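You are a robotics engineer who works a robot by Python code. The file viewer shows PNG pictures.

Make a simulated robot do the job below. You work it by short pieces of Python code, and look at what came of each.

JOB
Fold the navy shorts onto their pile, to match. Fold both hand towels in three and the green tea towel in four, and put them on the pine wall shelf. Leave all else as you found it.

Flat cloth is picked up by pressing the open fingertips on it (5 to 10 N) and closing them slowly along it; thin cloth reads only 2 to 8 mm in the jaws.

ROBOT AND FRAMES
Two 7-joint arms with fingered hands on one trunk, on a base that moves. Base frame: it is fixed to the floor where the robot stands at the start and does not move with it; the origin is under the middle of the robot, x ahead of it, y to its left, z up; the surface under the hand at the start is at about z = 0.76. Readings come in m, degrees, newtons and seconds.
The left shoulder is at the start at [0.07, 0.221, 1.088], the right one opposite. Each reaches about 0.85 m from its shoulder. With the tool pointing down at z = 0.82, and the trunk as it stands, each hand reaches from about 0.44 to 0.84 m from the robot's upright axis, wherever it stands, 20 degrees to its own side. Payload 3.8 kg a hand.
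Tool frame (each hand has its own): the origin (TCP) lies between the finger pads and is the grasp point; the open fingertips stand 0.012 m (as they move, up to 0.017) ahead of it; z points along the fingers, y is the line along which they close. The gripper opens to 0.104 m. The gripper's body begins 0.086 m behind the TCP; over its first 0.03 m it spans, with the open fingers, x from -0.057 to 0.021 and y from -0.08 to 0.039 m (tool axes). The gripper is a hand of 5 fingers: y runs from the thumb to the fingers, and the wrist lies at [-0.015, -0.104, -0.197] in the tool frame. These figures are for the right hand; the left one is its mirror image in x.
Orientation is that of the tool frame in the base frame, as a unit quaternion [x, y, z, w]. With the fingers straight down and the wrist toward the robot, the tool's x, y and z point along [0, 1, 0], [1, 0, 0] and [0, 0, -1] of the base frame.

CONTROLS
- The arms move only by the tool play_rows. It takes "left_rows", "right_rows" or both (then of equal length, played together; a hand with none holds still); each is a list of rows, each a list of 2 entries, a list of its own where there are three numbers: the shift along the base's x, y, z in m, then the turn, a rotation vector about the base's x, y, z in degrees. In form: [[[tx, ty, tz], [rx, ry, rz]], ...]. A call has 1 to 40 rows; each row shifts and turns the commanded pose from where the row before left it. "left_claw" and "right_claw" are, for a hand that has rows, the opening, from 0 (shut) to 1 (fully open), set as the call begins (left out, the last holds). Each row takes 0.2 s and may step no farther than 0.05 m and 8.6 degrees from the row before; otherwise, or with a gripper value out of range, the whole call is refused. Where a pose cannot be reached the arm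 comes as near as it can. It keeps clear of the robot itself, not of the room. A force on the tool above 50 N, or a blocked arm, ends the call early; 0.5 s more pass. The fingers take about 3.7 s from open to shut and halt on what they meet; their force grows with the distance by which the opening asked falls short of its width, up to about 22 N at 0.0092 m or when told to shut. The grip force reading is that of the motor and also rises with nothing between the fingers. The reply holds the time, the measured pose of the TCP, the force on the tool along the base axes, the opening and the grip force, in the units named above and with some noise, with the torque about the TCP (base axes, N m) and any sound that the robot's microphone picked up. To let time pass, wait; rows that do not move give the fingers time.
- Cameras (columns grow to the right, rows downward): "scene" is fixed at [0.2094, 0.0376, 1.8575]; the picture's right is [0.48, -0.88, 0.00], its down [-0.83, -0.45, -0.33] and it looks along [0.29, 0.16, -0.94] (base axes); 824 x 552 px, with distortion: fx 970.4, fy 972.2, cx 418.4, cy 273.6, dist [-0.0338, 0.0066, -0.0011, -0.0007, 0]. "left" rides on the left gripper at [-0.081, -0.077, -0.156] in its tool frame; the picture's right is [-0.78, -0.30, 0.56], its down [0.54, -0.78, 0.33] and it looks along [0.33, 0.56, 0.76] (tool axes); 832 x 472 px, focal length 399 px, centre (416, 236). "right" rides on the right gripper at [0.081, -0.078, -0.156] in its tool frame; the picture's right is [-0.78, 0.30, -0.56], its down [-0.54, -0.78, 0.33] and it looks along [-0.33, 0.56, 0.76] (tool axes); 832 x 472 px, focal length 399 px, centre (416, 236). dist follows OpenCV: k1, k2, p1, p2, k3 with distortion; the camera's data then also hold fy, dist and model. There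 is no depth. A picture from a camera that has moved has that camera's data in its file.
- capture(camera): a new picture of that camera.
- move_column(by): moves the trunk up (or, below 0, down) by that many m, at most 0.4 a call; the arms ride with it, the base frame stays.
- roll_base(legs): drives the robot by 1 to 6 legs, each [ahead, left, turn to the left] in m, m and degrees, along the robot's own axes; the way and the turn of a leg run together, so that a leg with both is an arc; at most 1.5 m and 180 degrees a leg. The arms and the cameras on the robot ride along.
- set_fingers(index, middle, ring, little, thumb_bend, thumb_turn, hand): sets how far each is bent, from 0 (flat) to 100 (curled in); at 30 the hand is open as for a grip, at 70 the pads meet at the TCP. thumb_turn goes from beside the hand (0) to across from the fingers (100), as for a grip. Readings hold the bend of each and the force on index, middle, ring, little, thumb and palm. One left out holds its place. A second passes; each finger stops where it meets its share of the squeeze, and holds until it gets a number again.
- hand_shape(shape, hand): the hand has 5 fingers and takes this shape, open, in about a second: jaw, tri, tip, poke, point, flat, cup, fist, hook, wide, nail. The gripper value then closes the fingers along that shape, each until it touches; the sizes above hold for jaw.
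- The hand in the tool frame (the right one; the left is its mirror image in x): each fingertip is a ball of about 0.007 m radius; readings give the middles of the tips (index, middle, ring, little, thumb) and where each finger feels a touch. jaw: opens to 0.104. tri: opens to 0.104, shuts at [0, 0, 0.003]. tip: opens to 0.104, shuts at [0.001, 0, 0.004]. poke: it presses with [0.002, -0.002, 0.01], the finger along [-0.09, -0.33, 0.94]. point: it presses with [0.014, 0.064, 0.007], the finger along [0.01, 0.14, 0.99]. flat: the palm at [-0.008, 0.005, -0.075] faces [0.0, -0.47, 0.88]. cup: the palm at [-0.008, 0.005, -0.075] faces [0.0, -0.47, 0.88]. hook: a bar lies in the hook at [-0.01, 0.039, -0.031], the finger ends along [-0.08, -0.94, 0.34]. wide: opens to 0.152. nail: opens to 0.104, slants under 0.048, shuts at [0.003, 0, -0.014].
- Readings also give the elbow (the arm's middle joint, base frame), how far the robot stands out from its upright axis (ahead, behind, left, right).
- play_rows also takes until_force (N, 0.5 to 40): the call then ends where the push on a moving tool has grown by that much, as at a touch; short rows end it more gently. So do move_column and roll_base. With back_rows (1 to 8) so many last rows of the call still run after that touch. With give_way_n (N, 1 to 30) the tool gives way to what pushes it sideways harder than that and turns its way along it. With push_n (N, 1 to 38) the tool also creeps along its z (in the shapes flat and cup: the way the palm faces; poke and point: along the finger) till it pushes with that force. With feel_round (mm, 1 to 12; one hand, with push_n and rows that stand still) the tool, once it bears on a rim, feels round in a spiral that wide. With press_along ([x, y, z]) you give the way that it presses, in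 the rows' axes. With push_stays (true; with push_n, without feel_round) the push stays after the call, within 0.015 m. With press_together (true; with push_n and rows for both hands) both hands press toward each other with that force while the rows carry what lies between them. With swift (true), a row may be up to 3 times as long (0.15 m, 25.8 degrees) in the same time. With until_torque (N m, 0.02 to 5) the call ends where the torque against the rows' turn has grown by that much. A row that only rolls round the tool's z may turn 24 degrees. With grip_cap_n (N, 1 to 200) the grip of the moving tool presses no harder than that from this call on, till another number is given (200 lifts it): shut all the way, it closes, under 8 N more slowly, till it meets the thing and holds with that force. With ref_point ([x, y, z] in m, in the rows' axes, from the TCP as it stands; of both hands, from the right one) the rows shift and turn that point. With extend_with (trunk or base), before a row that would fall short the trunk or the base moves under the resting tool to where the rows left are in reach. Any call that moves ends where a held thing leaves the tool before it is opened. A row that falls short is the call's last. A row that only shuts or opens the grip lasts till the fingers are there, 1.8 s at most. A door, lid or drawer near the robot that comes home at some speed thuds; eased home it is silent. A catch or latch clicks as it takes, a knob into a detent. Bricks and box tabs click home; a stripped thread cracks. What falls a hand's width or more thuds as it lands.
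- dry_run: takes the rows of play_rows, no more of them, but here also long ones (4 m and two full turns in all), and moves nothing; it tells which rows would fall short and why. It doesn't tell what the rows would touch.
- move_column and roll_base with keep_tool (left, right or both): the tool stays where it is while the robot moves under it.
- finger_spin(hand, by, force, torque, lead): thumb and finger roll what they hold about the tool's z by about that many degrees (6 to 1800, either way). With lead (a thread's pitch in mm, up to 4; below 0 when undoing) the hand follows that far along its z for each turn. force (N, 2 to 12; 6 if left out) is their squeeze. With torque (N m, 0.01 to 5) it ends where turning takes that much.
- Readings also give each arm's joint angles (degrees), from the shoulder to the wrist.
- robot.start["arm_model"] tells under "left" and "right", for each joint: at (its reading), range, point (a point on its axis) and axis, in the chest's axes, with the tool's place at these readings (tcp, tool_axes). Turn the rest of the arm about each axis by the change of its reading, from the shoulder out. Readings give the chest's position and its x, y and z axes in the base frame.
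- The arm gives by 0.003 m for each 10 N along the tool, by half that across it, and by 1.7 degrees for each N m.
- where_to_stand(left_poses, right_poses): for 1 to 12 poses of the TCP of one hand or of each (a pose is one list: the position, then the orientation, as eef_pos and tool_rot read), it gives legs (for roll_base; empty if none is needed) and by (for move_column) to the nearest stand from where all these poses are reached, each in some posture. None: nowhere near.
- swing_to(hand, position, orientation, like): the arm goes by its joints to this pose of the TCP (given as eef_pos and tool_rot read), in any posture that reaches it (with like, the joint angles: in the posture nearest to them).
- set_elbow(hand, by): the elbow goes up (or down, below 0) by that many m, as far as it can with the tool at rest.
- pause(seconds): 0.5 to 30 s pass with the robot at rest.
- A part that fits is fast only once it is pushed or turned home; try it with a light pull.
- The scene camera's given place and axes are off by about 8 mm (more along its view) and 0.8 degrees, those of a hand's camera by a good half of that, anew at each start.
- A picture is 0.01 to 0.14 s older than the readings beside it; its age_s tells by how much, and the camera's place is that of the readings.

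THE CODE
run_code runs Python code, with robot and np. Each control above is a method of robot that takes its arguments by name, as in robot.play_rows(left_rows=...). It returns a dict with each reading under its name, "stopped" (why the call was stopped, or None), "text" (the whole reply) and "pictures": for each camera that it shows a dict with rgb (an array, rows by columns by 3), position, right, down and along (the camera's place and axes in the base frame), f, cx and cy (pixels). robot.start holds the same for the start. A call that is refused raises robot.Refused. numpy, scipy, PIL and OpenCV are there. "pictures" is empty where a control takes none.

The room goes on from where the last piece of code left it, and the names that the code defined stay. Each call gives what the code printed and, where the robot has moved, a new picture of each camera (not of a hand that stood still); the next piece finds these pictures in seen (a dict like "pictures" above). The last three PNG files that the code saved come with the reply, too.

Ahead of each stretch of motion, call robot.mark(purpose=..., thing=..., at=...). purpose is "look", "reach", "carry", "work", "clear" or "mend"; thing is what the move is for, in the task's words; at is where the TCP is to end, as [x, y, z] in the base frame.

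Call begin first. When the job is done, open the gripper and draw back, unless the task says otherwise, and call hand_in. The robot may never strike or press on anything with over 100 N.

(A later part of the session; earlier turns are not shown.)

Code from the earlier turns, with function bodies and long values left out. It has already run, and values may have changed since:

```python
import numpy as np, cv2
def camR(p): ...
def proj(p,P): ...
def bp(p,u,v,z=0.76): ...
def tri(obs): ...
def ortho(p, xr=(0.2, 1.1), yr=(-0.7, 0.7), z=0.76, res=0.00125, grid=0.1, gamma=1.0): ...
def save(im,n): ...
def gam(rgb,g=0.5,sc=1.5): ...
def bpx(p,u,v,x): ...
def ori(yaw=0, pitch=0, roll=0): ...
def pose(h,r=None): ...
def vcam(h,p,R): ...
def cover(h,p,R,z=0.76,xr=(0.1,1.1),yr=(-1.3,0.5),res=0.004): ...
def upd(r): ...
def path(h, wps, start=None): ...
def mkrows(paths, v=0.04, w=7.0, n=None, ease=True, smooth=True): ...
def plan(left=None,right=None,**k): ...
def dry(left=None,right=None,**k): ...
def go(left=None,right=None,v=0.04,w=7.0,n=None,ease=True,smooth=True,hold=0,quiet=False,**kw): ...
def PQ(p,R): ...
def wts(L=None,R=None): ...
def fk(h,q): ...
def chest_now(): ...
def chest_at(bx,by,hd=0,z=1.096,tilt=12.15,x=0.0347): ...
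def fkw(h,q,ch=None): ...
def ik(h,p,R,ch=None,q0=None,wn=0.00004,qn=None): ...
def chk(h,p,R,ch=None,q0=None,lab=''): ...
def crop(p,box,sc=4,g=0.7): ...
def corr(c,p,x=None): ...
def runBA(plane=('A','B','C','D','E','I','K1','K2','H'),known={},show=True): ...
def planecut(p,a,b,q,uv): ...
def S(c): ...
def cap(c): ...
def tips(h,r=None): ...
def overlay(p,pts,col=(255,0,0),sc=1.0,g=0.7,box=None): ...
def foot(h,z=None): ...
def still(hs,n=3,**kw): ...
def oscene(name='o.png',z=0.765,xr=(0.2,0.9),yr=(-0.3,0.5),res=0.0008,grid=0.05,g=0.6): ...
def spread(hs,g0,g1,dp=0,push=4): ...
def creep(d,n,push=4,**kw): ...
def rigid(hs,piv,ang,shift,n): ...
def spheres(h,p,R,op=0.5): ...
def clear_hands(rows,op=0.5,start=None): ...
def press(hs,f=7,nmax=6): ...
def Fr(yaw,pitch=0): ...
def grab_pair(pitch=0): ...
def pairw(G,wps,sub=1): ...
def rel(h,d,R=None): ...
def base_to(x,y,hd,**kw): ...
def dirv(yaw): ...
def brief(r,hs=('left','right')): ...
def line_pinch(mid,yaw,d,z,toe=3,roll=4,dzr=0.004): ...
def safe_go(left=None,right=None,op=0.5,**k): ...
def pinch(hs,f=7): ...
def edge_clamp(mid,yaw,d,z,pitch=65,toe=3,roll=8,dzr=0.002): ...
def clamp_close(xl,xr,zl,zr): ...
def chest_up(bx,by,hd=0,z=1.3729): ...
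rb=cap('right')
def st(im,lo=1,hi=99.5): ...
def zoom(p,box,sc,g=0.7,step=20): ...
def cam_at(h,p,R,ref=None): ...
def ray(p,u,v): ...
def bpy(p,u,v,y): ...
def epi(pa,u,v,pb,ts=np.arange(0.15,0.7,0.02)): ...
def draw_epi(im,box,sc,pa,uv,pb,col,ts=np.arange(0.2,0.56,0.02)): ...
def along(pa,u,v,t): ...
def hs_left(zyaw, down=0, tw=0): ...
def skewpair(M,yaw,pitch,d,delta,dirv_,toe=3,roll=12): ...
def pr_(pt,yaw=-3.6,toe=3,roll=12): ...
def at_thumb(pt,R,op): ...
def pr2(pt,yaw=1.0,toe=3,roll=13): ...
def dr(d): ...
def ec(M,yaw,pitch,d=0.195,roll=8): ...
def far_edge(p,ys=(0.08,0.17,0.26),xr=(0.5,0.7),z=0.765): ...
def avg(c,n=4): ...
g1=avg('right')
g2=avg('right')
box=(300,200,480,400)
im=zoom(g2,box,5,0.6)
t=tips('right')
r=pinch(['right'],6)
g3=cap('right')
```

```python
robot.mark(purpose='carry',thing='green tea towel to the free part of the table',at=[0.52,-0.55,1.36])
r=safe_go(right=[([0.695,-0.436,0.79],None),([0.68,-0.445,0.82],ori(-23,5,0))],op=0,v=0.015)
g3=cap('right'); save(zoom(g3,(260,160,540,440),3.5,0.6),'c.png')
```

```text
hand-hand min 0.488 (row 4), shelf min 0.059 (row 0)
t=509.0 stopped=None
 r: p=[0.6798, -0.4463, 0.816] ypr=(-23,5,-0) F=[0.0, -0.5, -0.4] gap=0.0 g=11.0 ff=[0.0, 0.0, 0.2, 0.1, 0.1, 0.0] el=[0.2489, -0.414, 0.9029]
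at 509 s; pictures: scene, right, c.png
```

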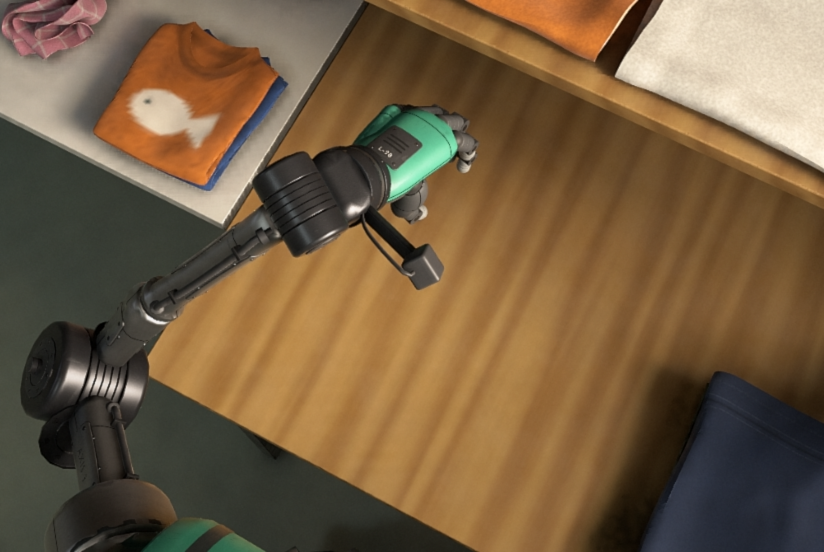

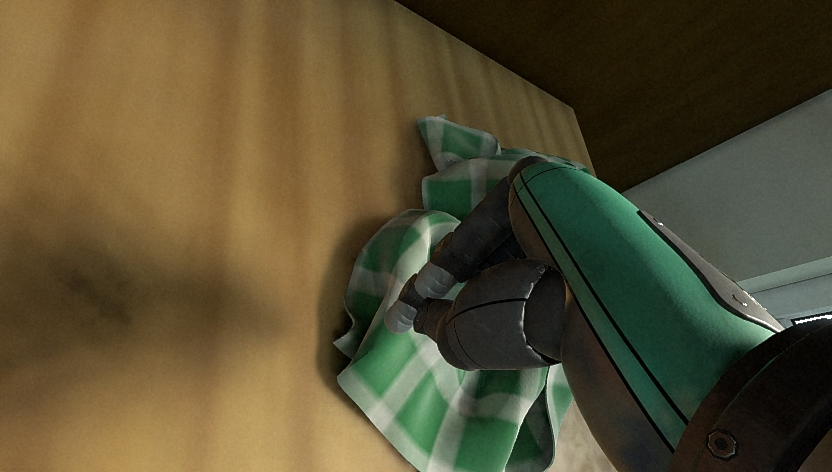

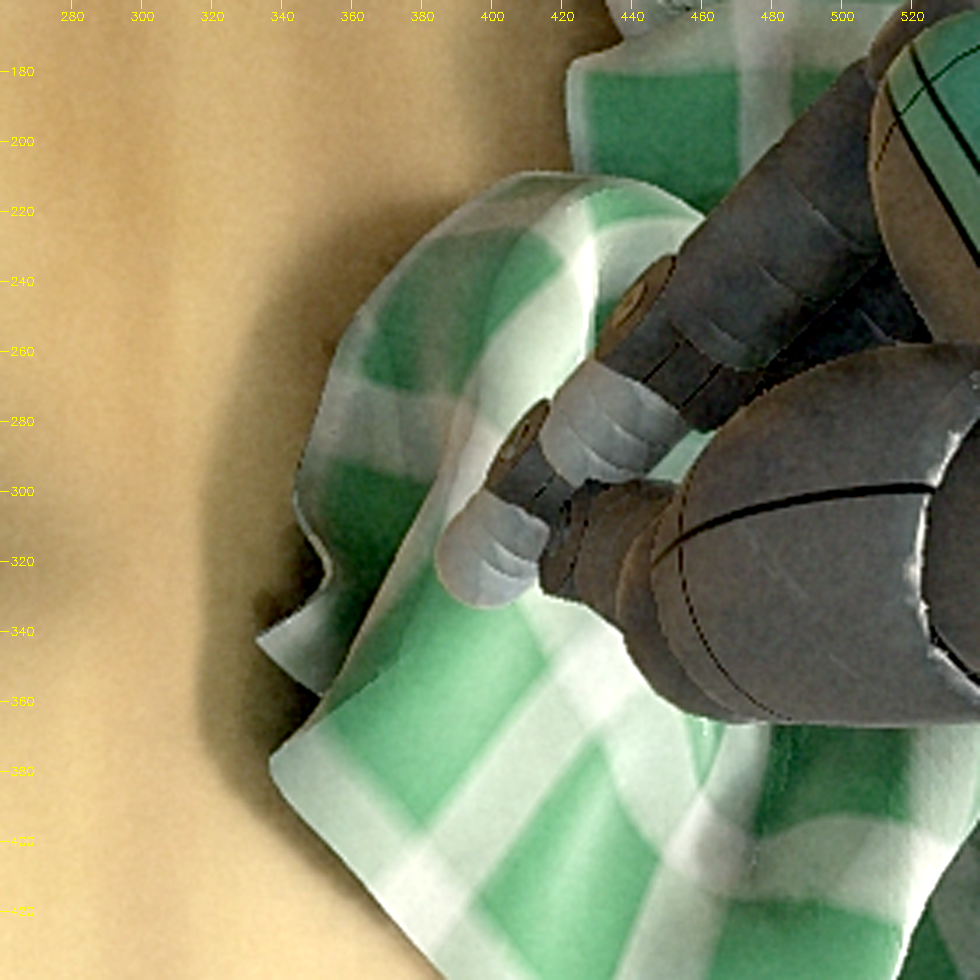

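```python
print(bp(g3,333,342,0.764),bp(g3,354,322,0.775),bp(g3,344,300,0.764),bp(g3,353,358,0.764),bp(g3,337,378,0.77),bp(g3,352,270,0.764))
robot.mark(purpose='mend',thing='green tea towel, corner: pinch again',at=[0.70,-0.445,0.776])
r=upd(robot.hand_shape(shape='jaw',hand='right')); print(r['right_finger_gap'])
r=safe_go(right=[([0.70,-0.444,0.80],ori(-23,0,0))],op=0.5,v=0.006,right_claw=0.44,hold=5)
t=tips('right'); print(t)
g2=avg('right'); box=(280,180,500,420); im=zoom(g2,box,4,0.6)
for k in (0,1,2,4):
    X=np.r_[t[k,:2],0.763]
    for a in np.linspace(0,6.28,24):
        u,v=proj(g2,X+0.007*np.array([np.cos(a),np.sin(a),0])); cv2.circle(im,(int((u-box[0]+.5)*4),int((v-box[1]+.5)*4)),2,(255,0,0),-1)
save(im,'c.png')
```

```text
[ 0.67034147 -0.42727481  0.764     ] [ 0.67902853 -0.43406918  0.775     ] [ 0.69409145 -0.43358479  0.764     ] [ 0.66238586 -0.43908038  0.764     ] [ 0.65139949 -0.42699085  0.77      ] [ 0.71301796 -0.43870359  0.764     ]
0.0936
hand-hand min 0.491 (row 0), shelf min 0.054 (row 0)
t=512.9 stopped=None
 r: p=[0.6999, -0.4437, 0.8003] ypr=(-23,0,0) F=[-0.3, -0.5, -0.3] gap=0.0455 g=0.2 ff=[0.1, 0.1, 0.0, 0.0, 0.0, 0.0] el=[0.278, -0.4, 0.9159]
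[[ 0.72952499 -0.44997477  0.79741436]
 [ 0.72326835 -0.46524391  0.79641543]
 [ 0.71701827 -0.47964685  0.79991424]
 [ 0.7137942  -0.4962037   0.81353945]
 [ 0.67146742 -0.43141301  0.79647659]]
at 513 s; pictures: scene, right, c.png
```

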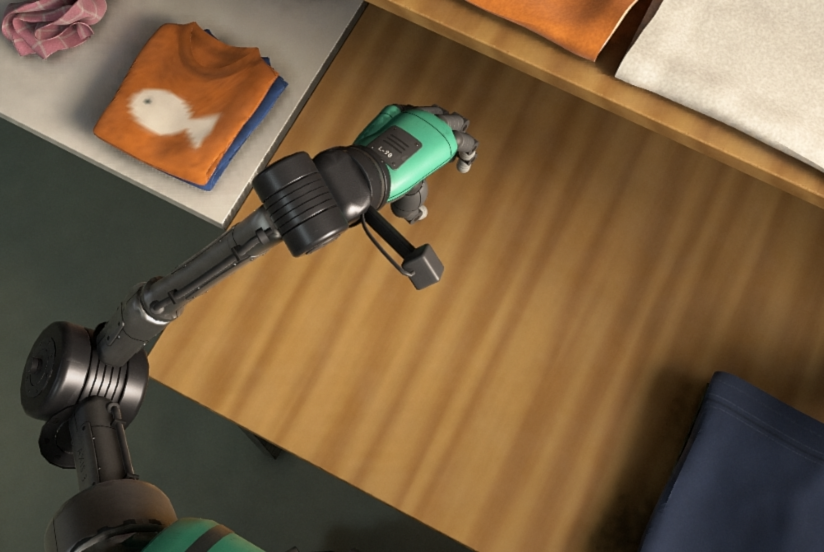

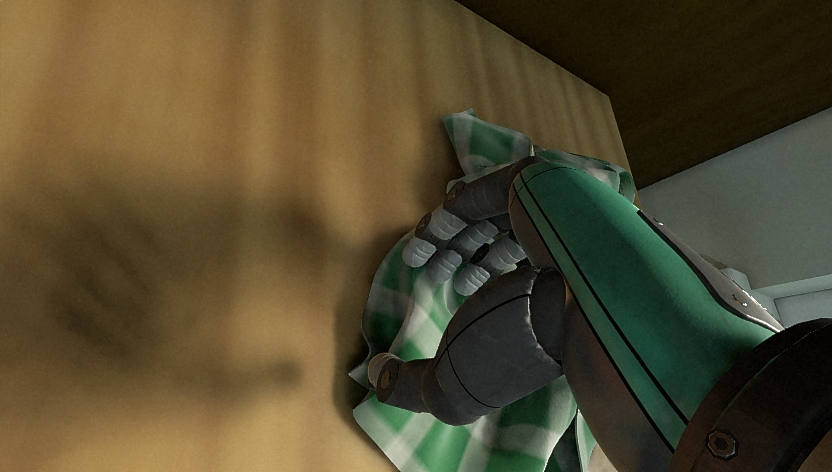

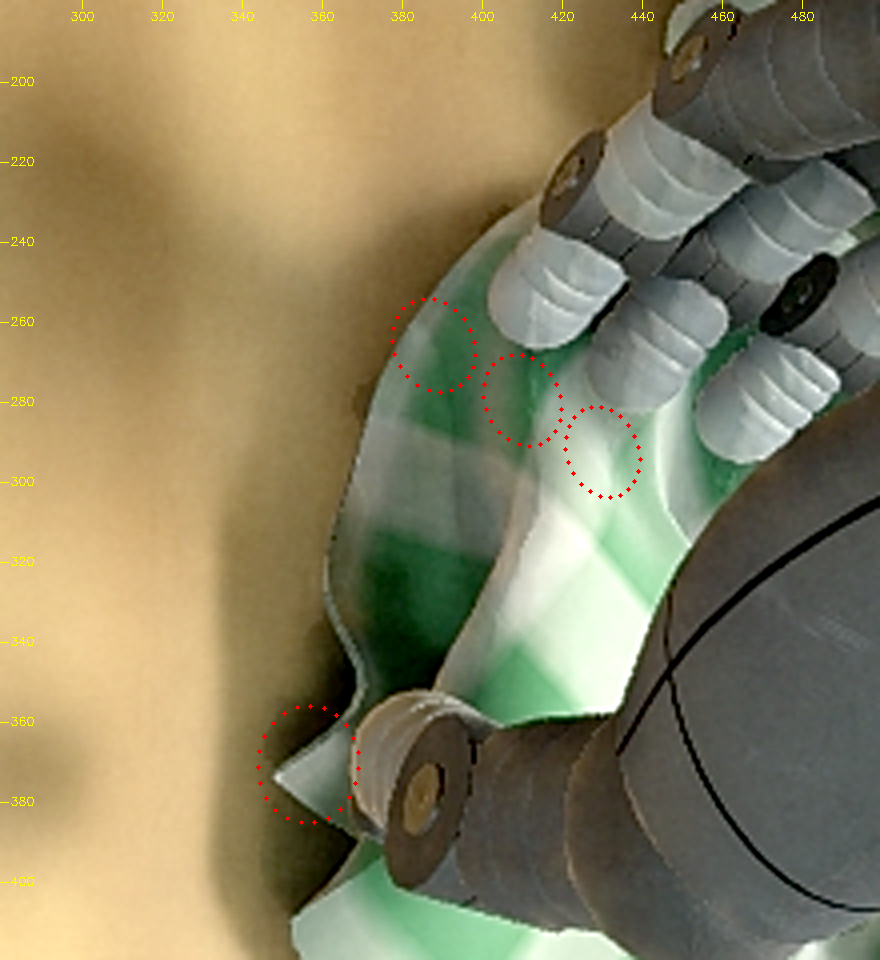

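```python
r=safe_go(right=[([0.694,-0.452,0.78],None)],op=0.45,v=0.012,quiet=True)
r=pinch(['right'],7)
g3=cap('right')
robot.mark(purpose='carry',thing='green tea towel to the free part of the table',at=[0.52,-0.55,1.36])
r=safe_go(right=[([0.693,-0.453,0.795],None),([0.675,-0.47,0.83],ori(-23,5,0))],op=0,v=0.015)
g4=cap('right'); save(np.hstack([zoom(g3,(280,180,520,440),3,0.6),zoom(g4,(280,180,520,440),3,0.6)]),'c.png')
```

```text
hand-hand min 0.501 (row 0), shelf min 0.054 (row 0)
t=515.2 stopped=None
 r: p=[0.6944, -0.4524, 0.7752] ypr=(-23,0,0) F=[-1.2, -0.7, 7.0] gap=0.045 g=0.1 ff=[0.0, 0.1, 0.1, 0.0, 0.1, 0.0] el=[0.269, -0.4009, 0.909]
t=519.1 stopped=None
 r: p=[0.6945, -0.4528, 0.7758] ypr=(-23,1,-0) F=[-1.9, -0.6, 7.1] gap=0.0 g=22.0 ff=[0.0, 0.0, 0.0, 0.1, 0.0, 0.0] el=[0.2679, -0.401, 0.908]
hand-hand min 0.505 (row 4), shelf min 0.060 (row 0)
t=520.8 stopped=None
 r: p=[0.6748, -0.4694, 0.825] ypr=(-23,4,0) F=[-0.4, -0.9, -0.6] gap=0.0 g=22.6 ff=[0.0, 0.1, 0.1, 0.0, 0.1, 0.0] el=[0.247, -0.4221, 0.9089]
at 521 s; pictures: scene, right, c.png
```

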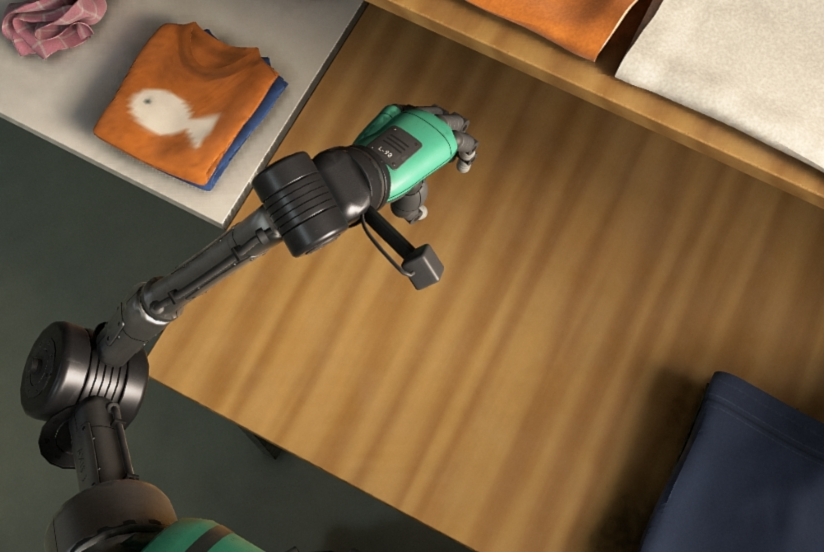

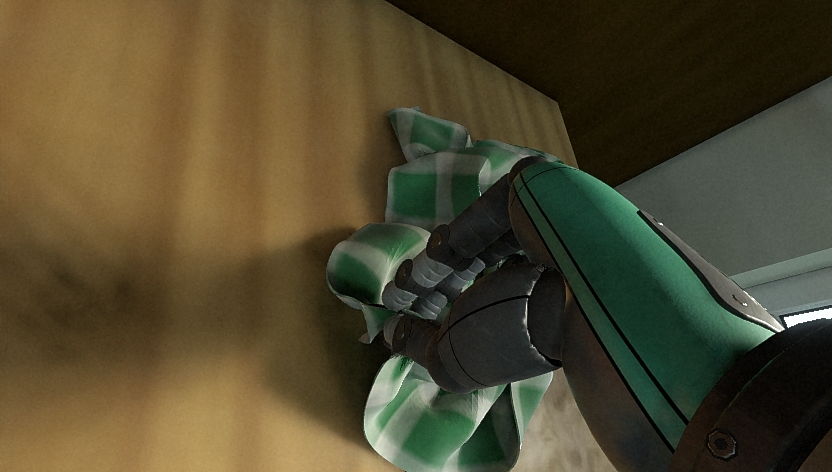

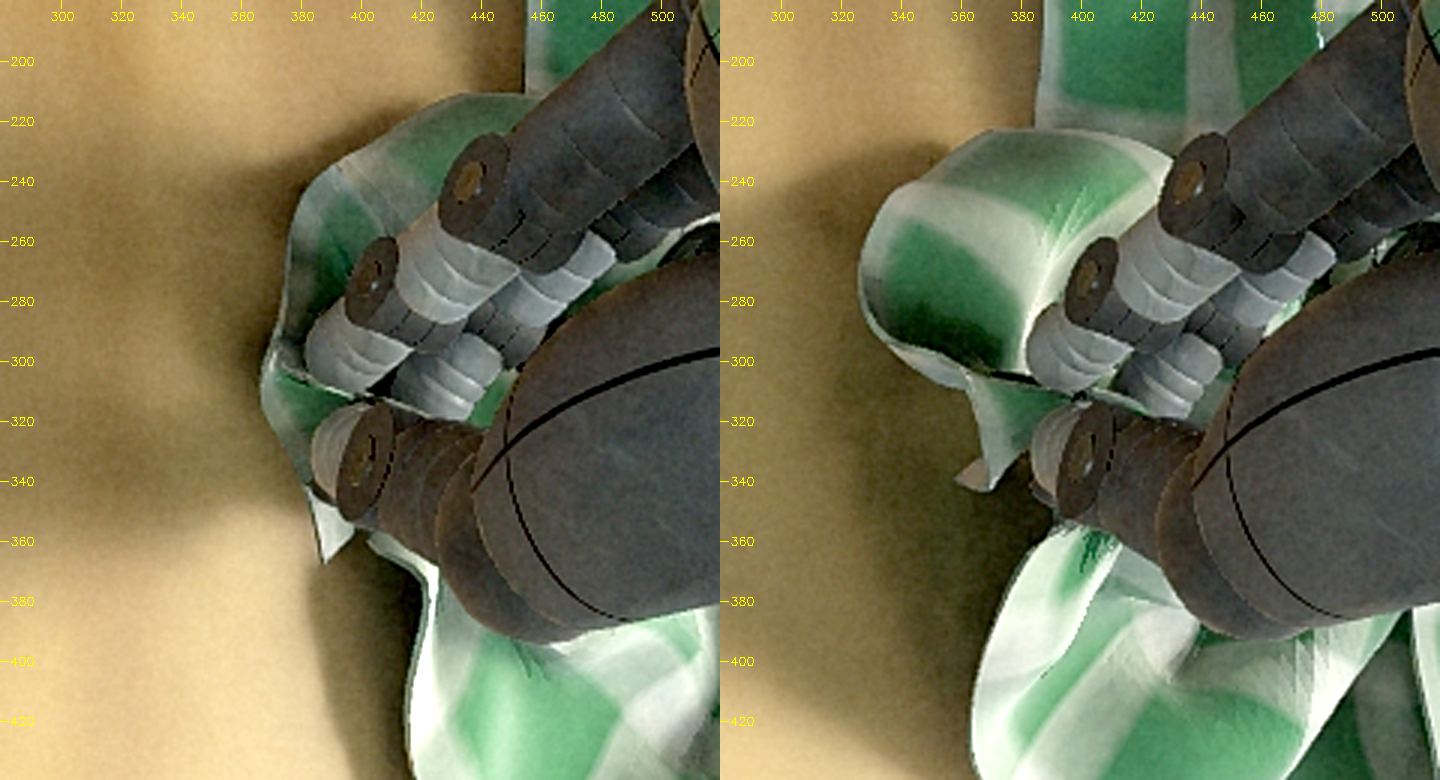

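```python
r=safe_go(left=[([0.555,0.19,1.005],ori(-18,20,-4)),([0.545,0.17,1.015],ori(-32,32,-2)),([0.535,0.15,1.025],ori(-45,45,0)),([0.53,0.14,1.03],ori(-55,52,0))],
          right=[([0.63,-0.55,0.92],ori(-25,15,0)),([0.57,-0.59,1.10],ori(-28,38,0)),([0.545,-0.58,1.29],ori(-26,58,0)),([0.53,-0.55,1.41],ori(-22,68,0))],op=0.2,v=0.035,hold=2)
l=cap('left'); rr=cap('right')
save(np.vstack([st(gam(l['rgb'],0.7,1)),st(gam(rr['rgb'],0.7,1))]),'h.png')
```

```text
hand-hand min 0.514 (row 0), shelf min 0.057 (row 0)
t=525.4 stopped=None
 l: p=[0.5294, 0.1398, 1.0302] ypr=(-55,52,0) F=[0.3, 0.1, 0.0] gap=0.0455 g=0.1 ff=[0.0, 0.0, 0.0, 0.1, 0.0, 0.0] el=[0.1649, 0.3618, 0.857]
 r: p=[0.5295, -0.5509, 1.4096] ypr=(-22,68,-0) F=[-0.3, -0.3, -0.9] gap=0.0 g=22.3 ff=[0.0, 0.1, 0.0, 0.1, 0.0, 0.0] el=[0.1779, -0.5268, 1.093]
at 526 s; pictures: scene, right, left, h.png
```

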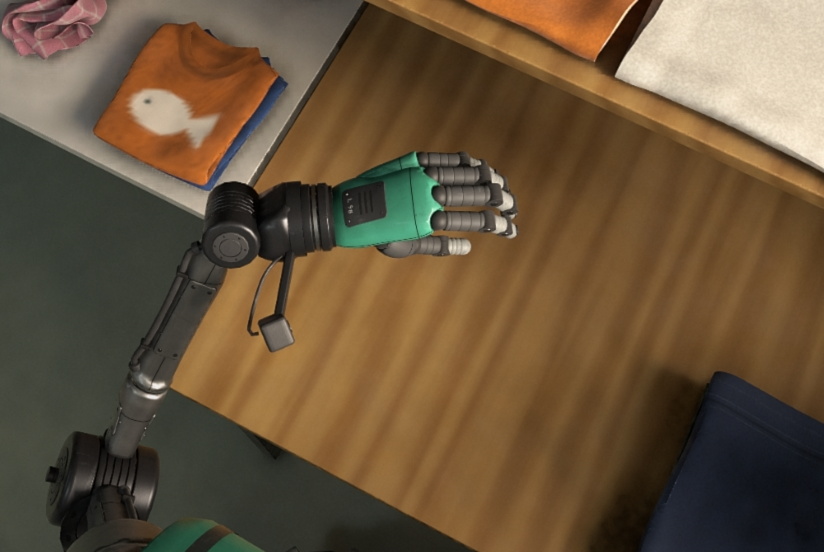

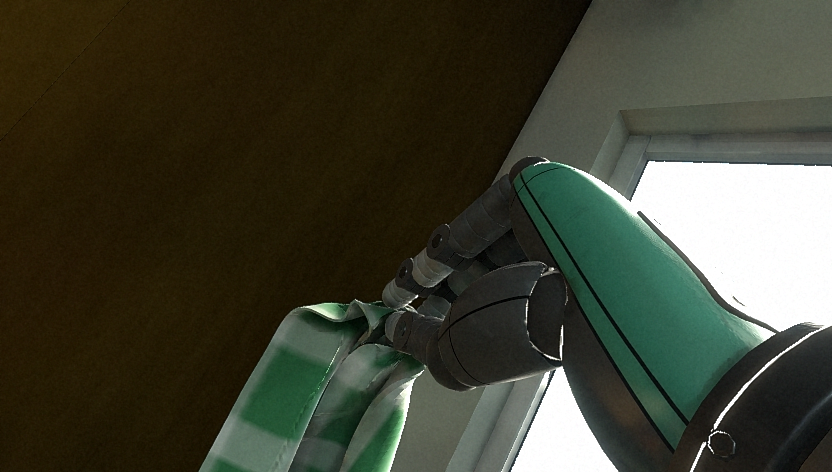

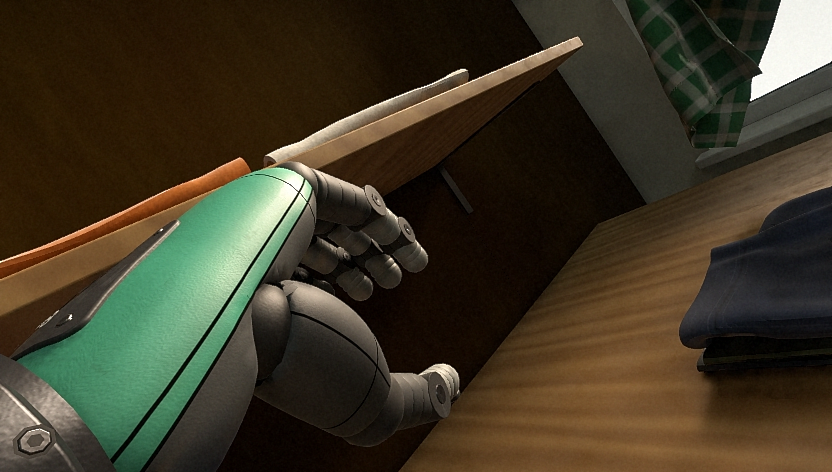

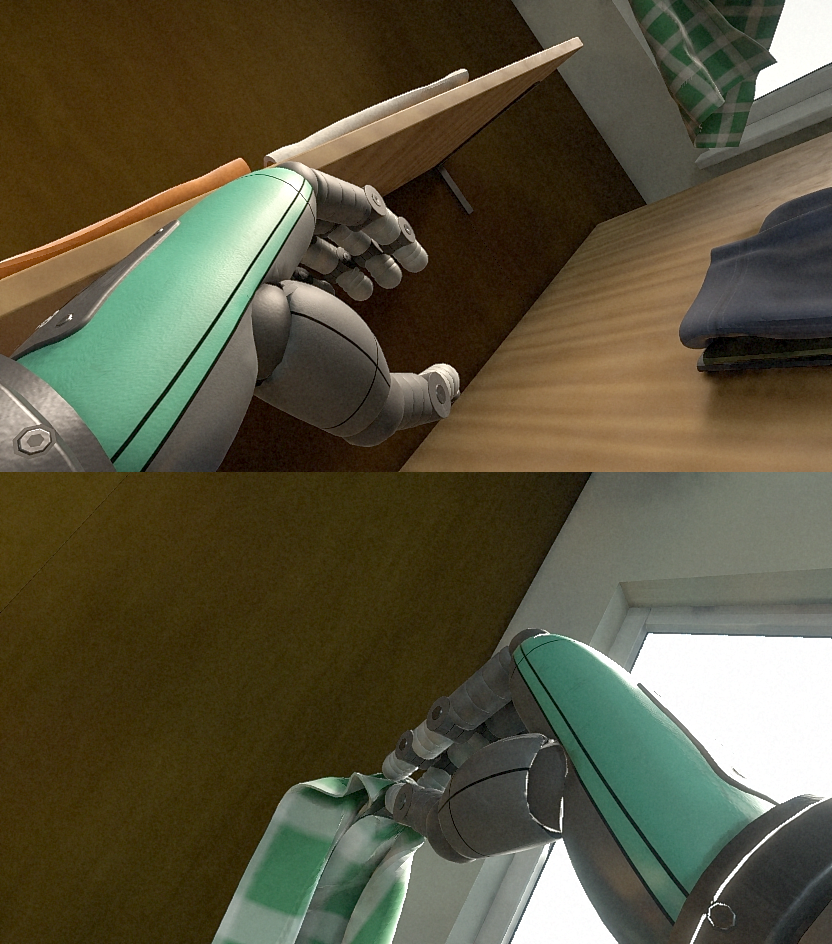

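```python
print([bpy(l,697,148,y).round(3) for y in (-0.5,-0.55,-0.6)])
r=base_to(-0.24,0.187,0)
pL=pose('left')[0]
r=safe_go(left=[([0.29,0.36,1.02],ori(-48,54,0)),([0.32,0.34,1.0],ori(-42,56,0)),([0.34,0.32,0.98],ori(-38,58,0))],
          right=[([0.38,-0.15,1.38],ori(-10,60,0)),([0.46,0.02,1.32],ori(0,48,3)),([0.48,0.08,1.25],ori(4,36,5))],op=0.45,v=0.028,hold=5)
l=cap('left'); rr=cap('right'); p=cap('scene')
save(np.vstack([st(gam(l['rgb'],0.7,1)),st(gam(rr['rgb'],0.7,1))]),'h.png')
```

```text
[array([ 0.627, -0.5  ,  0.91 ]), array([ 0.645, -0.55 ,  0.899]), array([ 0.663, -0.6  ,  0.888])]
t=532.8 stopped=None
 l: p=[0.256, 0.3456, 1.0306] ypr=(-55,52,0) F=[-0.1, -0.5, -0.3] gap=0.0455 g=0.0 ff=[0.0, 0.0, 0.0, 0.1, 0.0, 0.0] el=[-0.1078, 0.568, 0.857]
 r: p=[0.2554, -0.3449, 1.4104] ypr=(-22,68,-0) F=[-0.2, -0.6, -0.9] gap=0.0 g=21.0 ff=[0.1, 0.1, 0.0, 0.0, 0.1, 0.1] el=[-0.096, -0.323, 1.0931]
base [-0.2405, 0.1837, 0.2] [0.55, 0.35, 0.46, 0.57]
hand-hand min 0.298 (row 19), shelf min 0.155 (row 19)
t=538.2 stopped=None
 l: p=[0.341, 0.3192, 0.9795] ypr=(-38,58,-0) F=[0.0, -0.1, 0.5] gap=0.0455 g=0.0 ff=[0.0, 0.0, 0.0, 0.0, 0.0, 0.0] el=[-0.105, 0.516, 0.829]
 r: p=[0.4812, 0.0793, 1.2498] ypr=(4,36,5) F=[-0.4, -0.9, -0.9] gap=0.0 g=21.9 ff=[0.1, 0.0, 0.0, 0.0, 0.1, 0.0] el=[0.1111, -0.1099, 1.1089]
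at 539 s; pictures: scene, right, left, h.png
```

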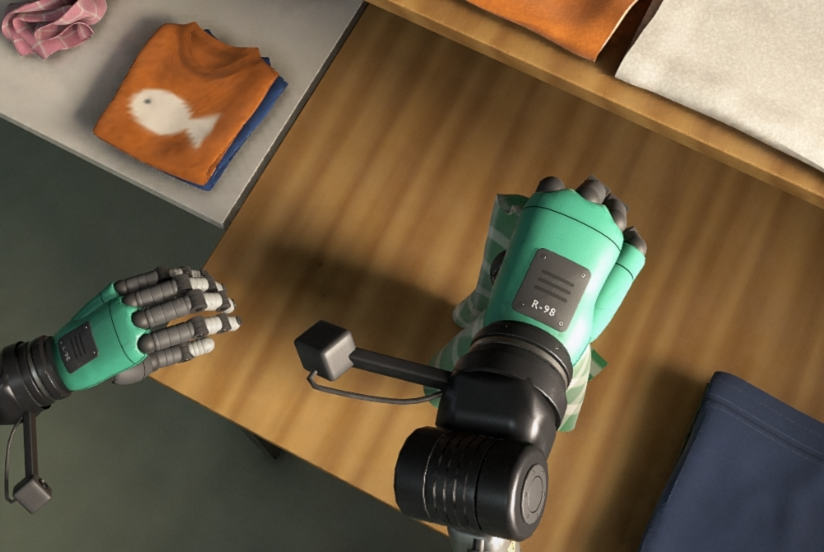

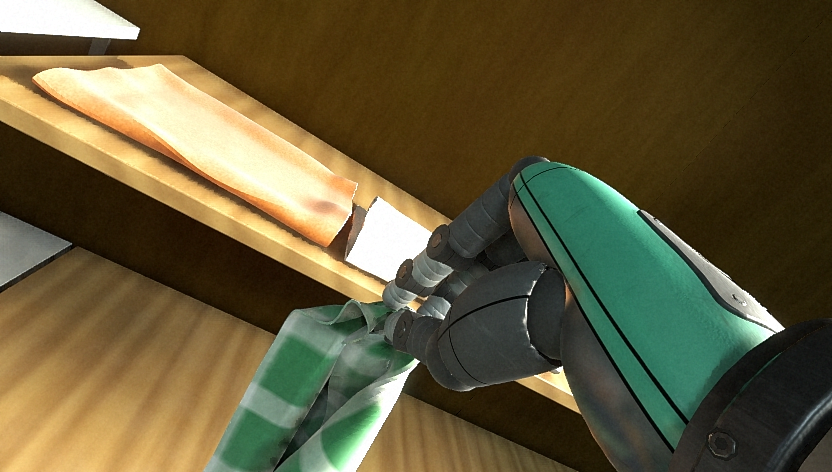

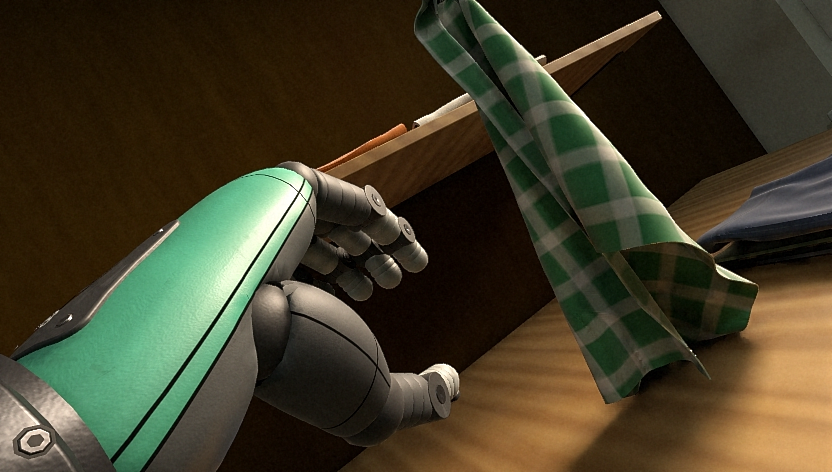

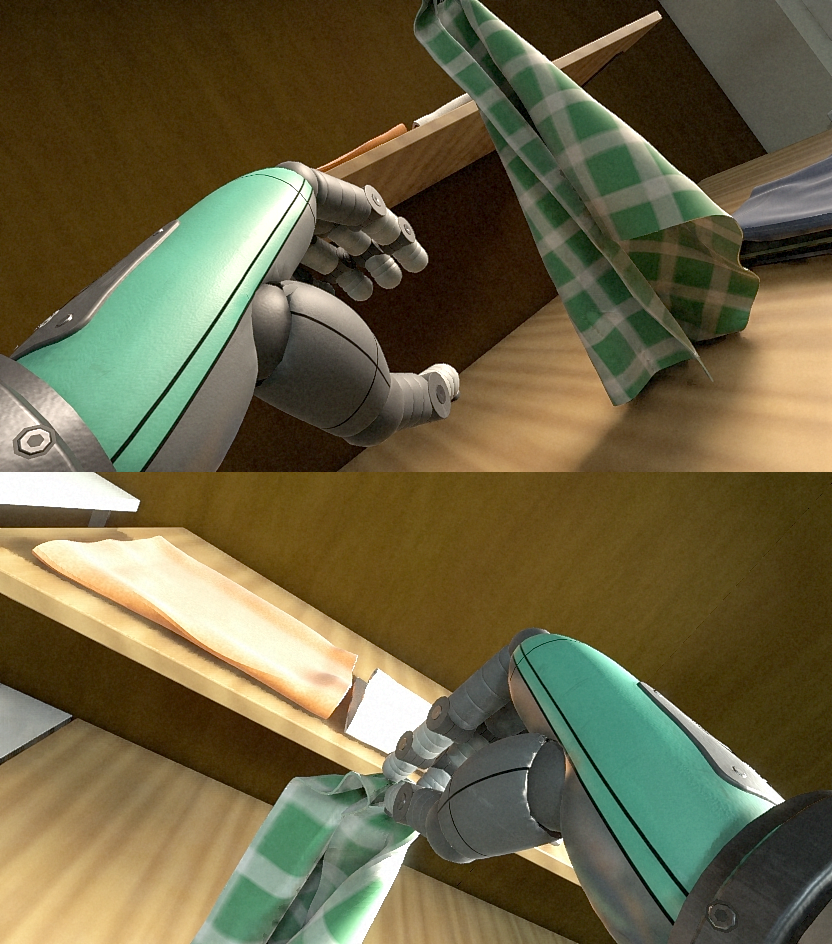

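```python
l=cap('left'); rr=cap('right'); p=cap('scene')
save(zoom(l,(400,0,790,420),2.8,0.55),'c.png'); save(zoom(rr,(180,270,460,472),4,0.7),'d.png'); save(zoom(p,(400,170,640,460),3.5,0.6),'e.png')
```

```text
at 543 s; pictures: c.png, d.png, e.png
```

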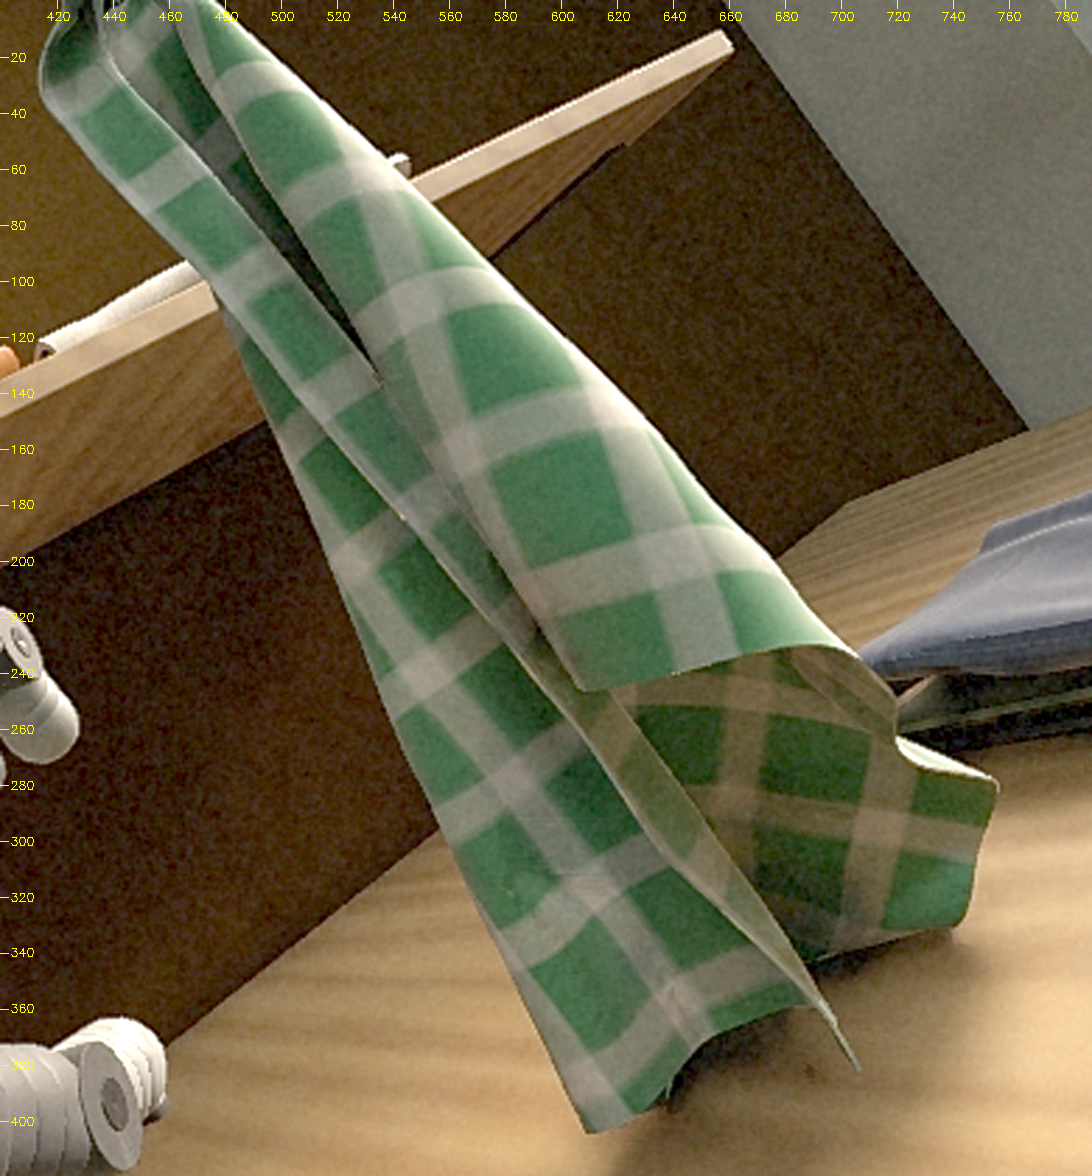

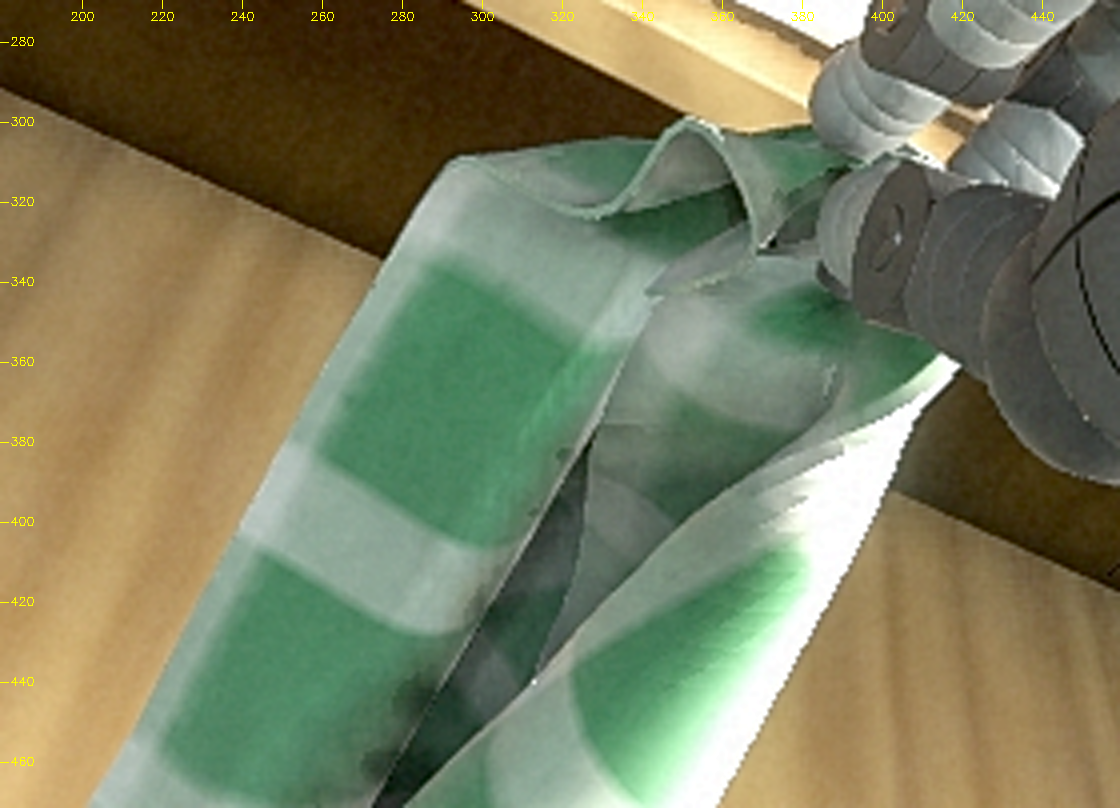

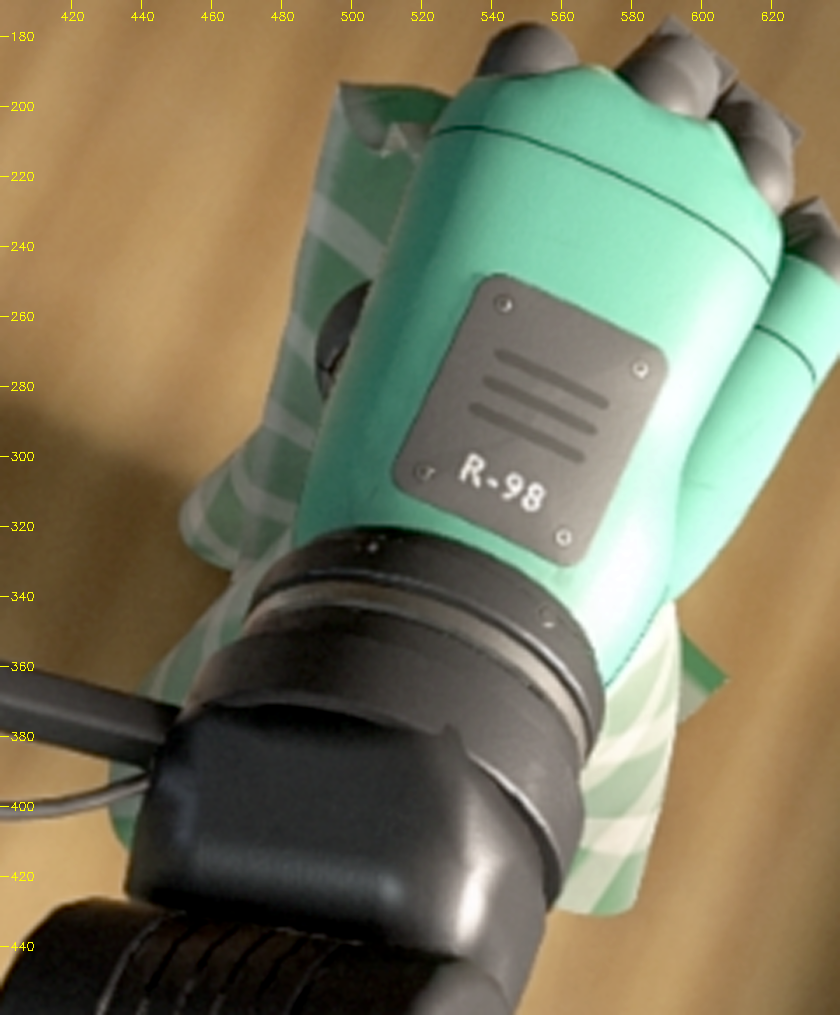

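```python
l=cap('left'); p=cap('scene')
box=(400,280,640,480); im=zoom(p,box,4,0.6)
for uv,col in (((608,246),(255,0,0)),((706,382),(0,0,255)),((690,231),(255,0,255)),((570,165),(0,255,255)),((612,403),(255,255,0))): draw_epi(im,box,4,l,uv,p,col,np.arange(0.28,0.6,0.02))
save(im,'e.png'); save(zoom(l,(520,150,770,410),3.5,0.55),'c.png')
for t in (0.32,0.34,0.36,0.38,0.40): X=along(l,608,246,t); print(t,X.round(3),np.linalg.norm(X-pose('right')[0]).round(3))
```

```text
0.32 [0.396 0.161 0.938] 0.333
0.34 [0.411 0.149 0.934] 0.33
0.36 [0.426 0.136 0.931] 0.329
0.38 [0.442 0.124 0.927] 0.328
0.4 [0.457 0.112 0.923] 0.329
at 543 s; pictures: e.png, c.png
```

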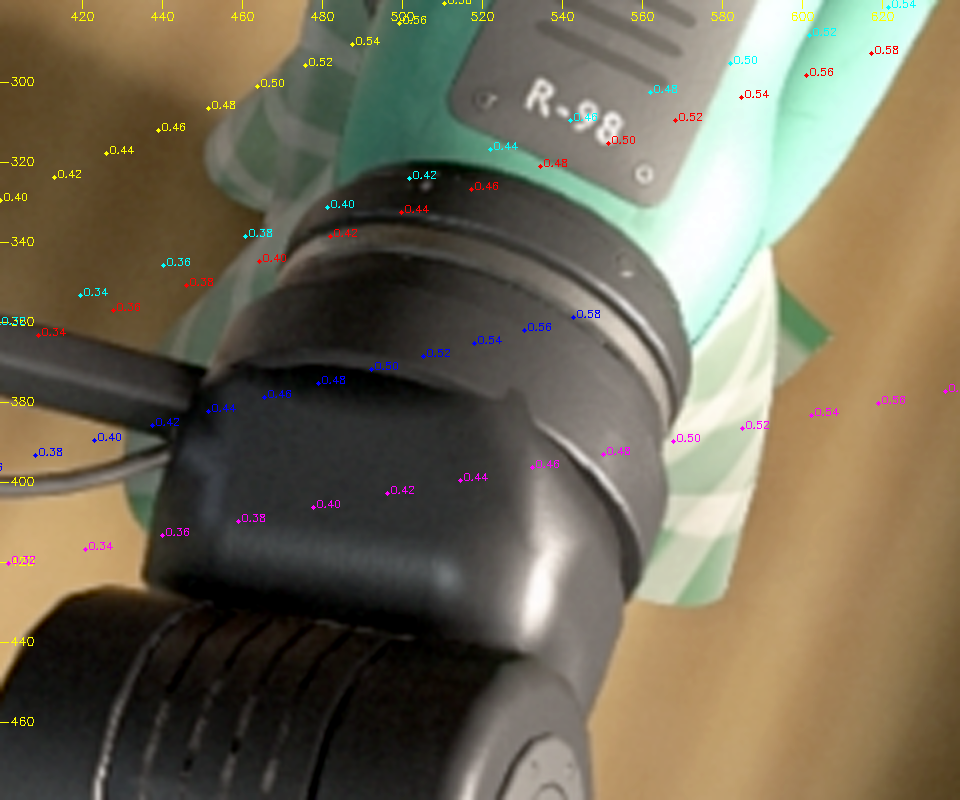

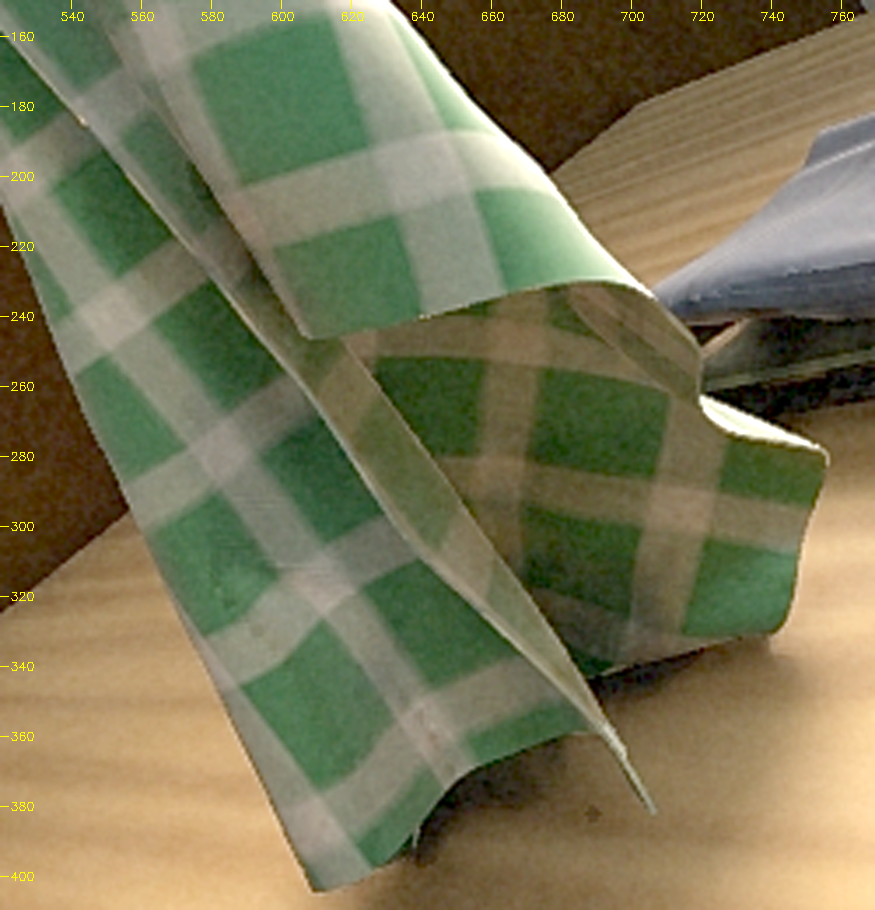

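```python
pl=avg('left');pr_=avg('right');ps=avg('scene')
save(gam(pl['rgb'],0.7,1.5),'l.png');save(gam(pr_['rgb'],0.7,1.5),'r.png');save(gam(ps['rgb'],0.7,1.5),'s.png')
```

```text
at 543 s; pictures: l.png, r.png, s.png
```

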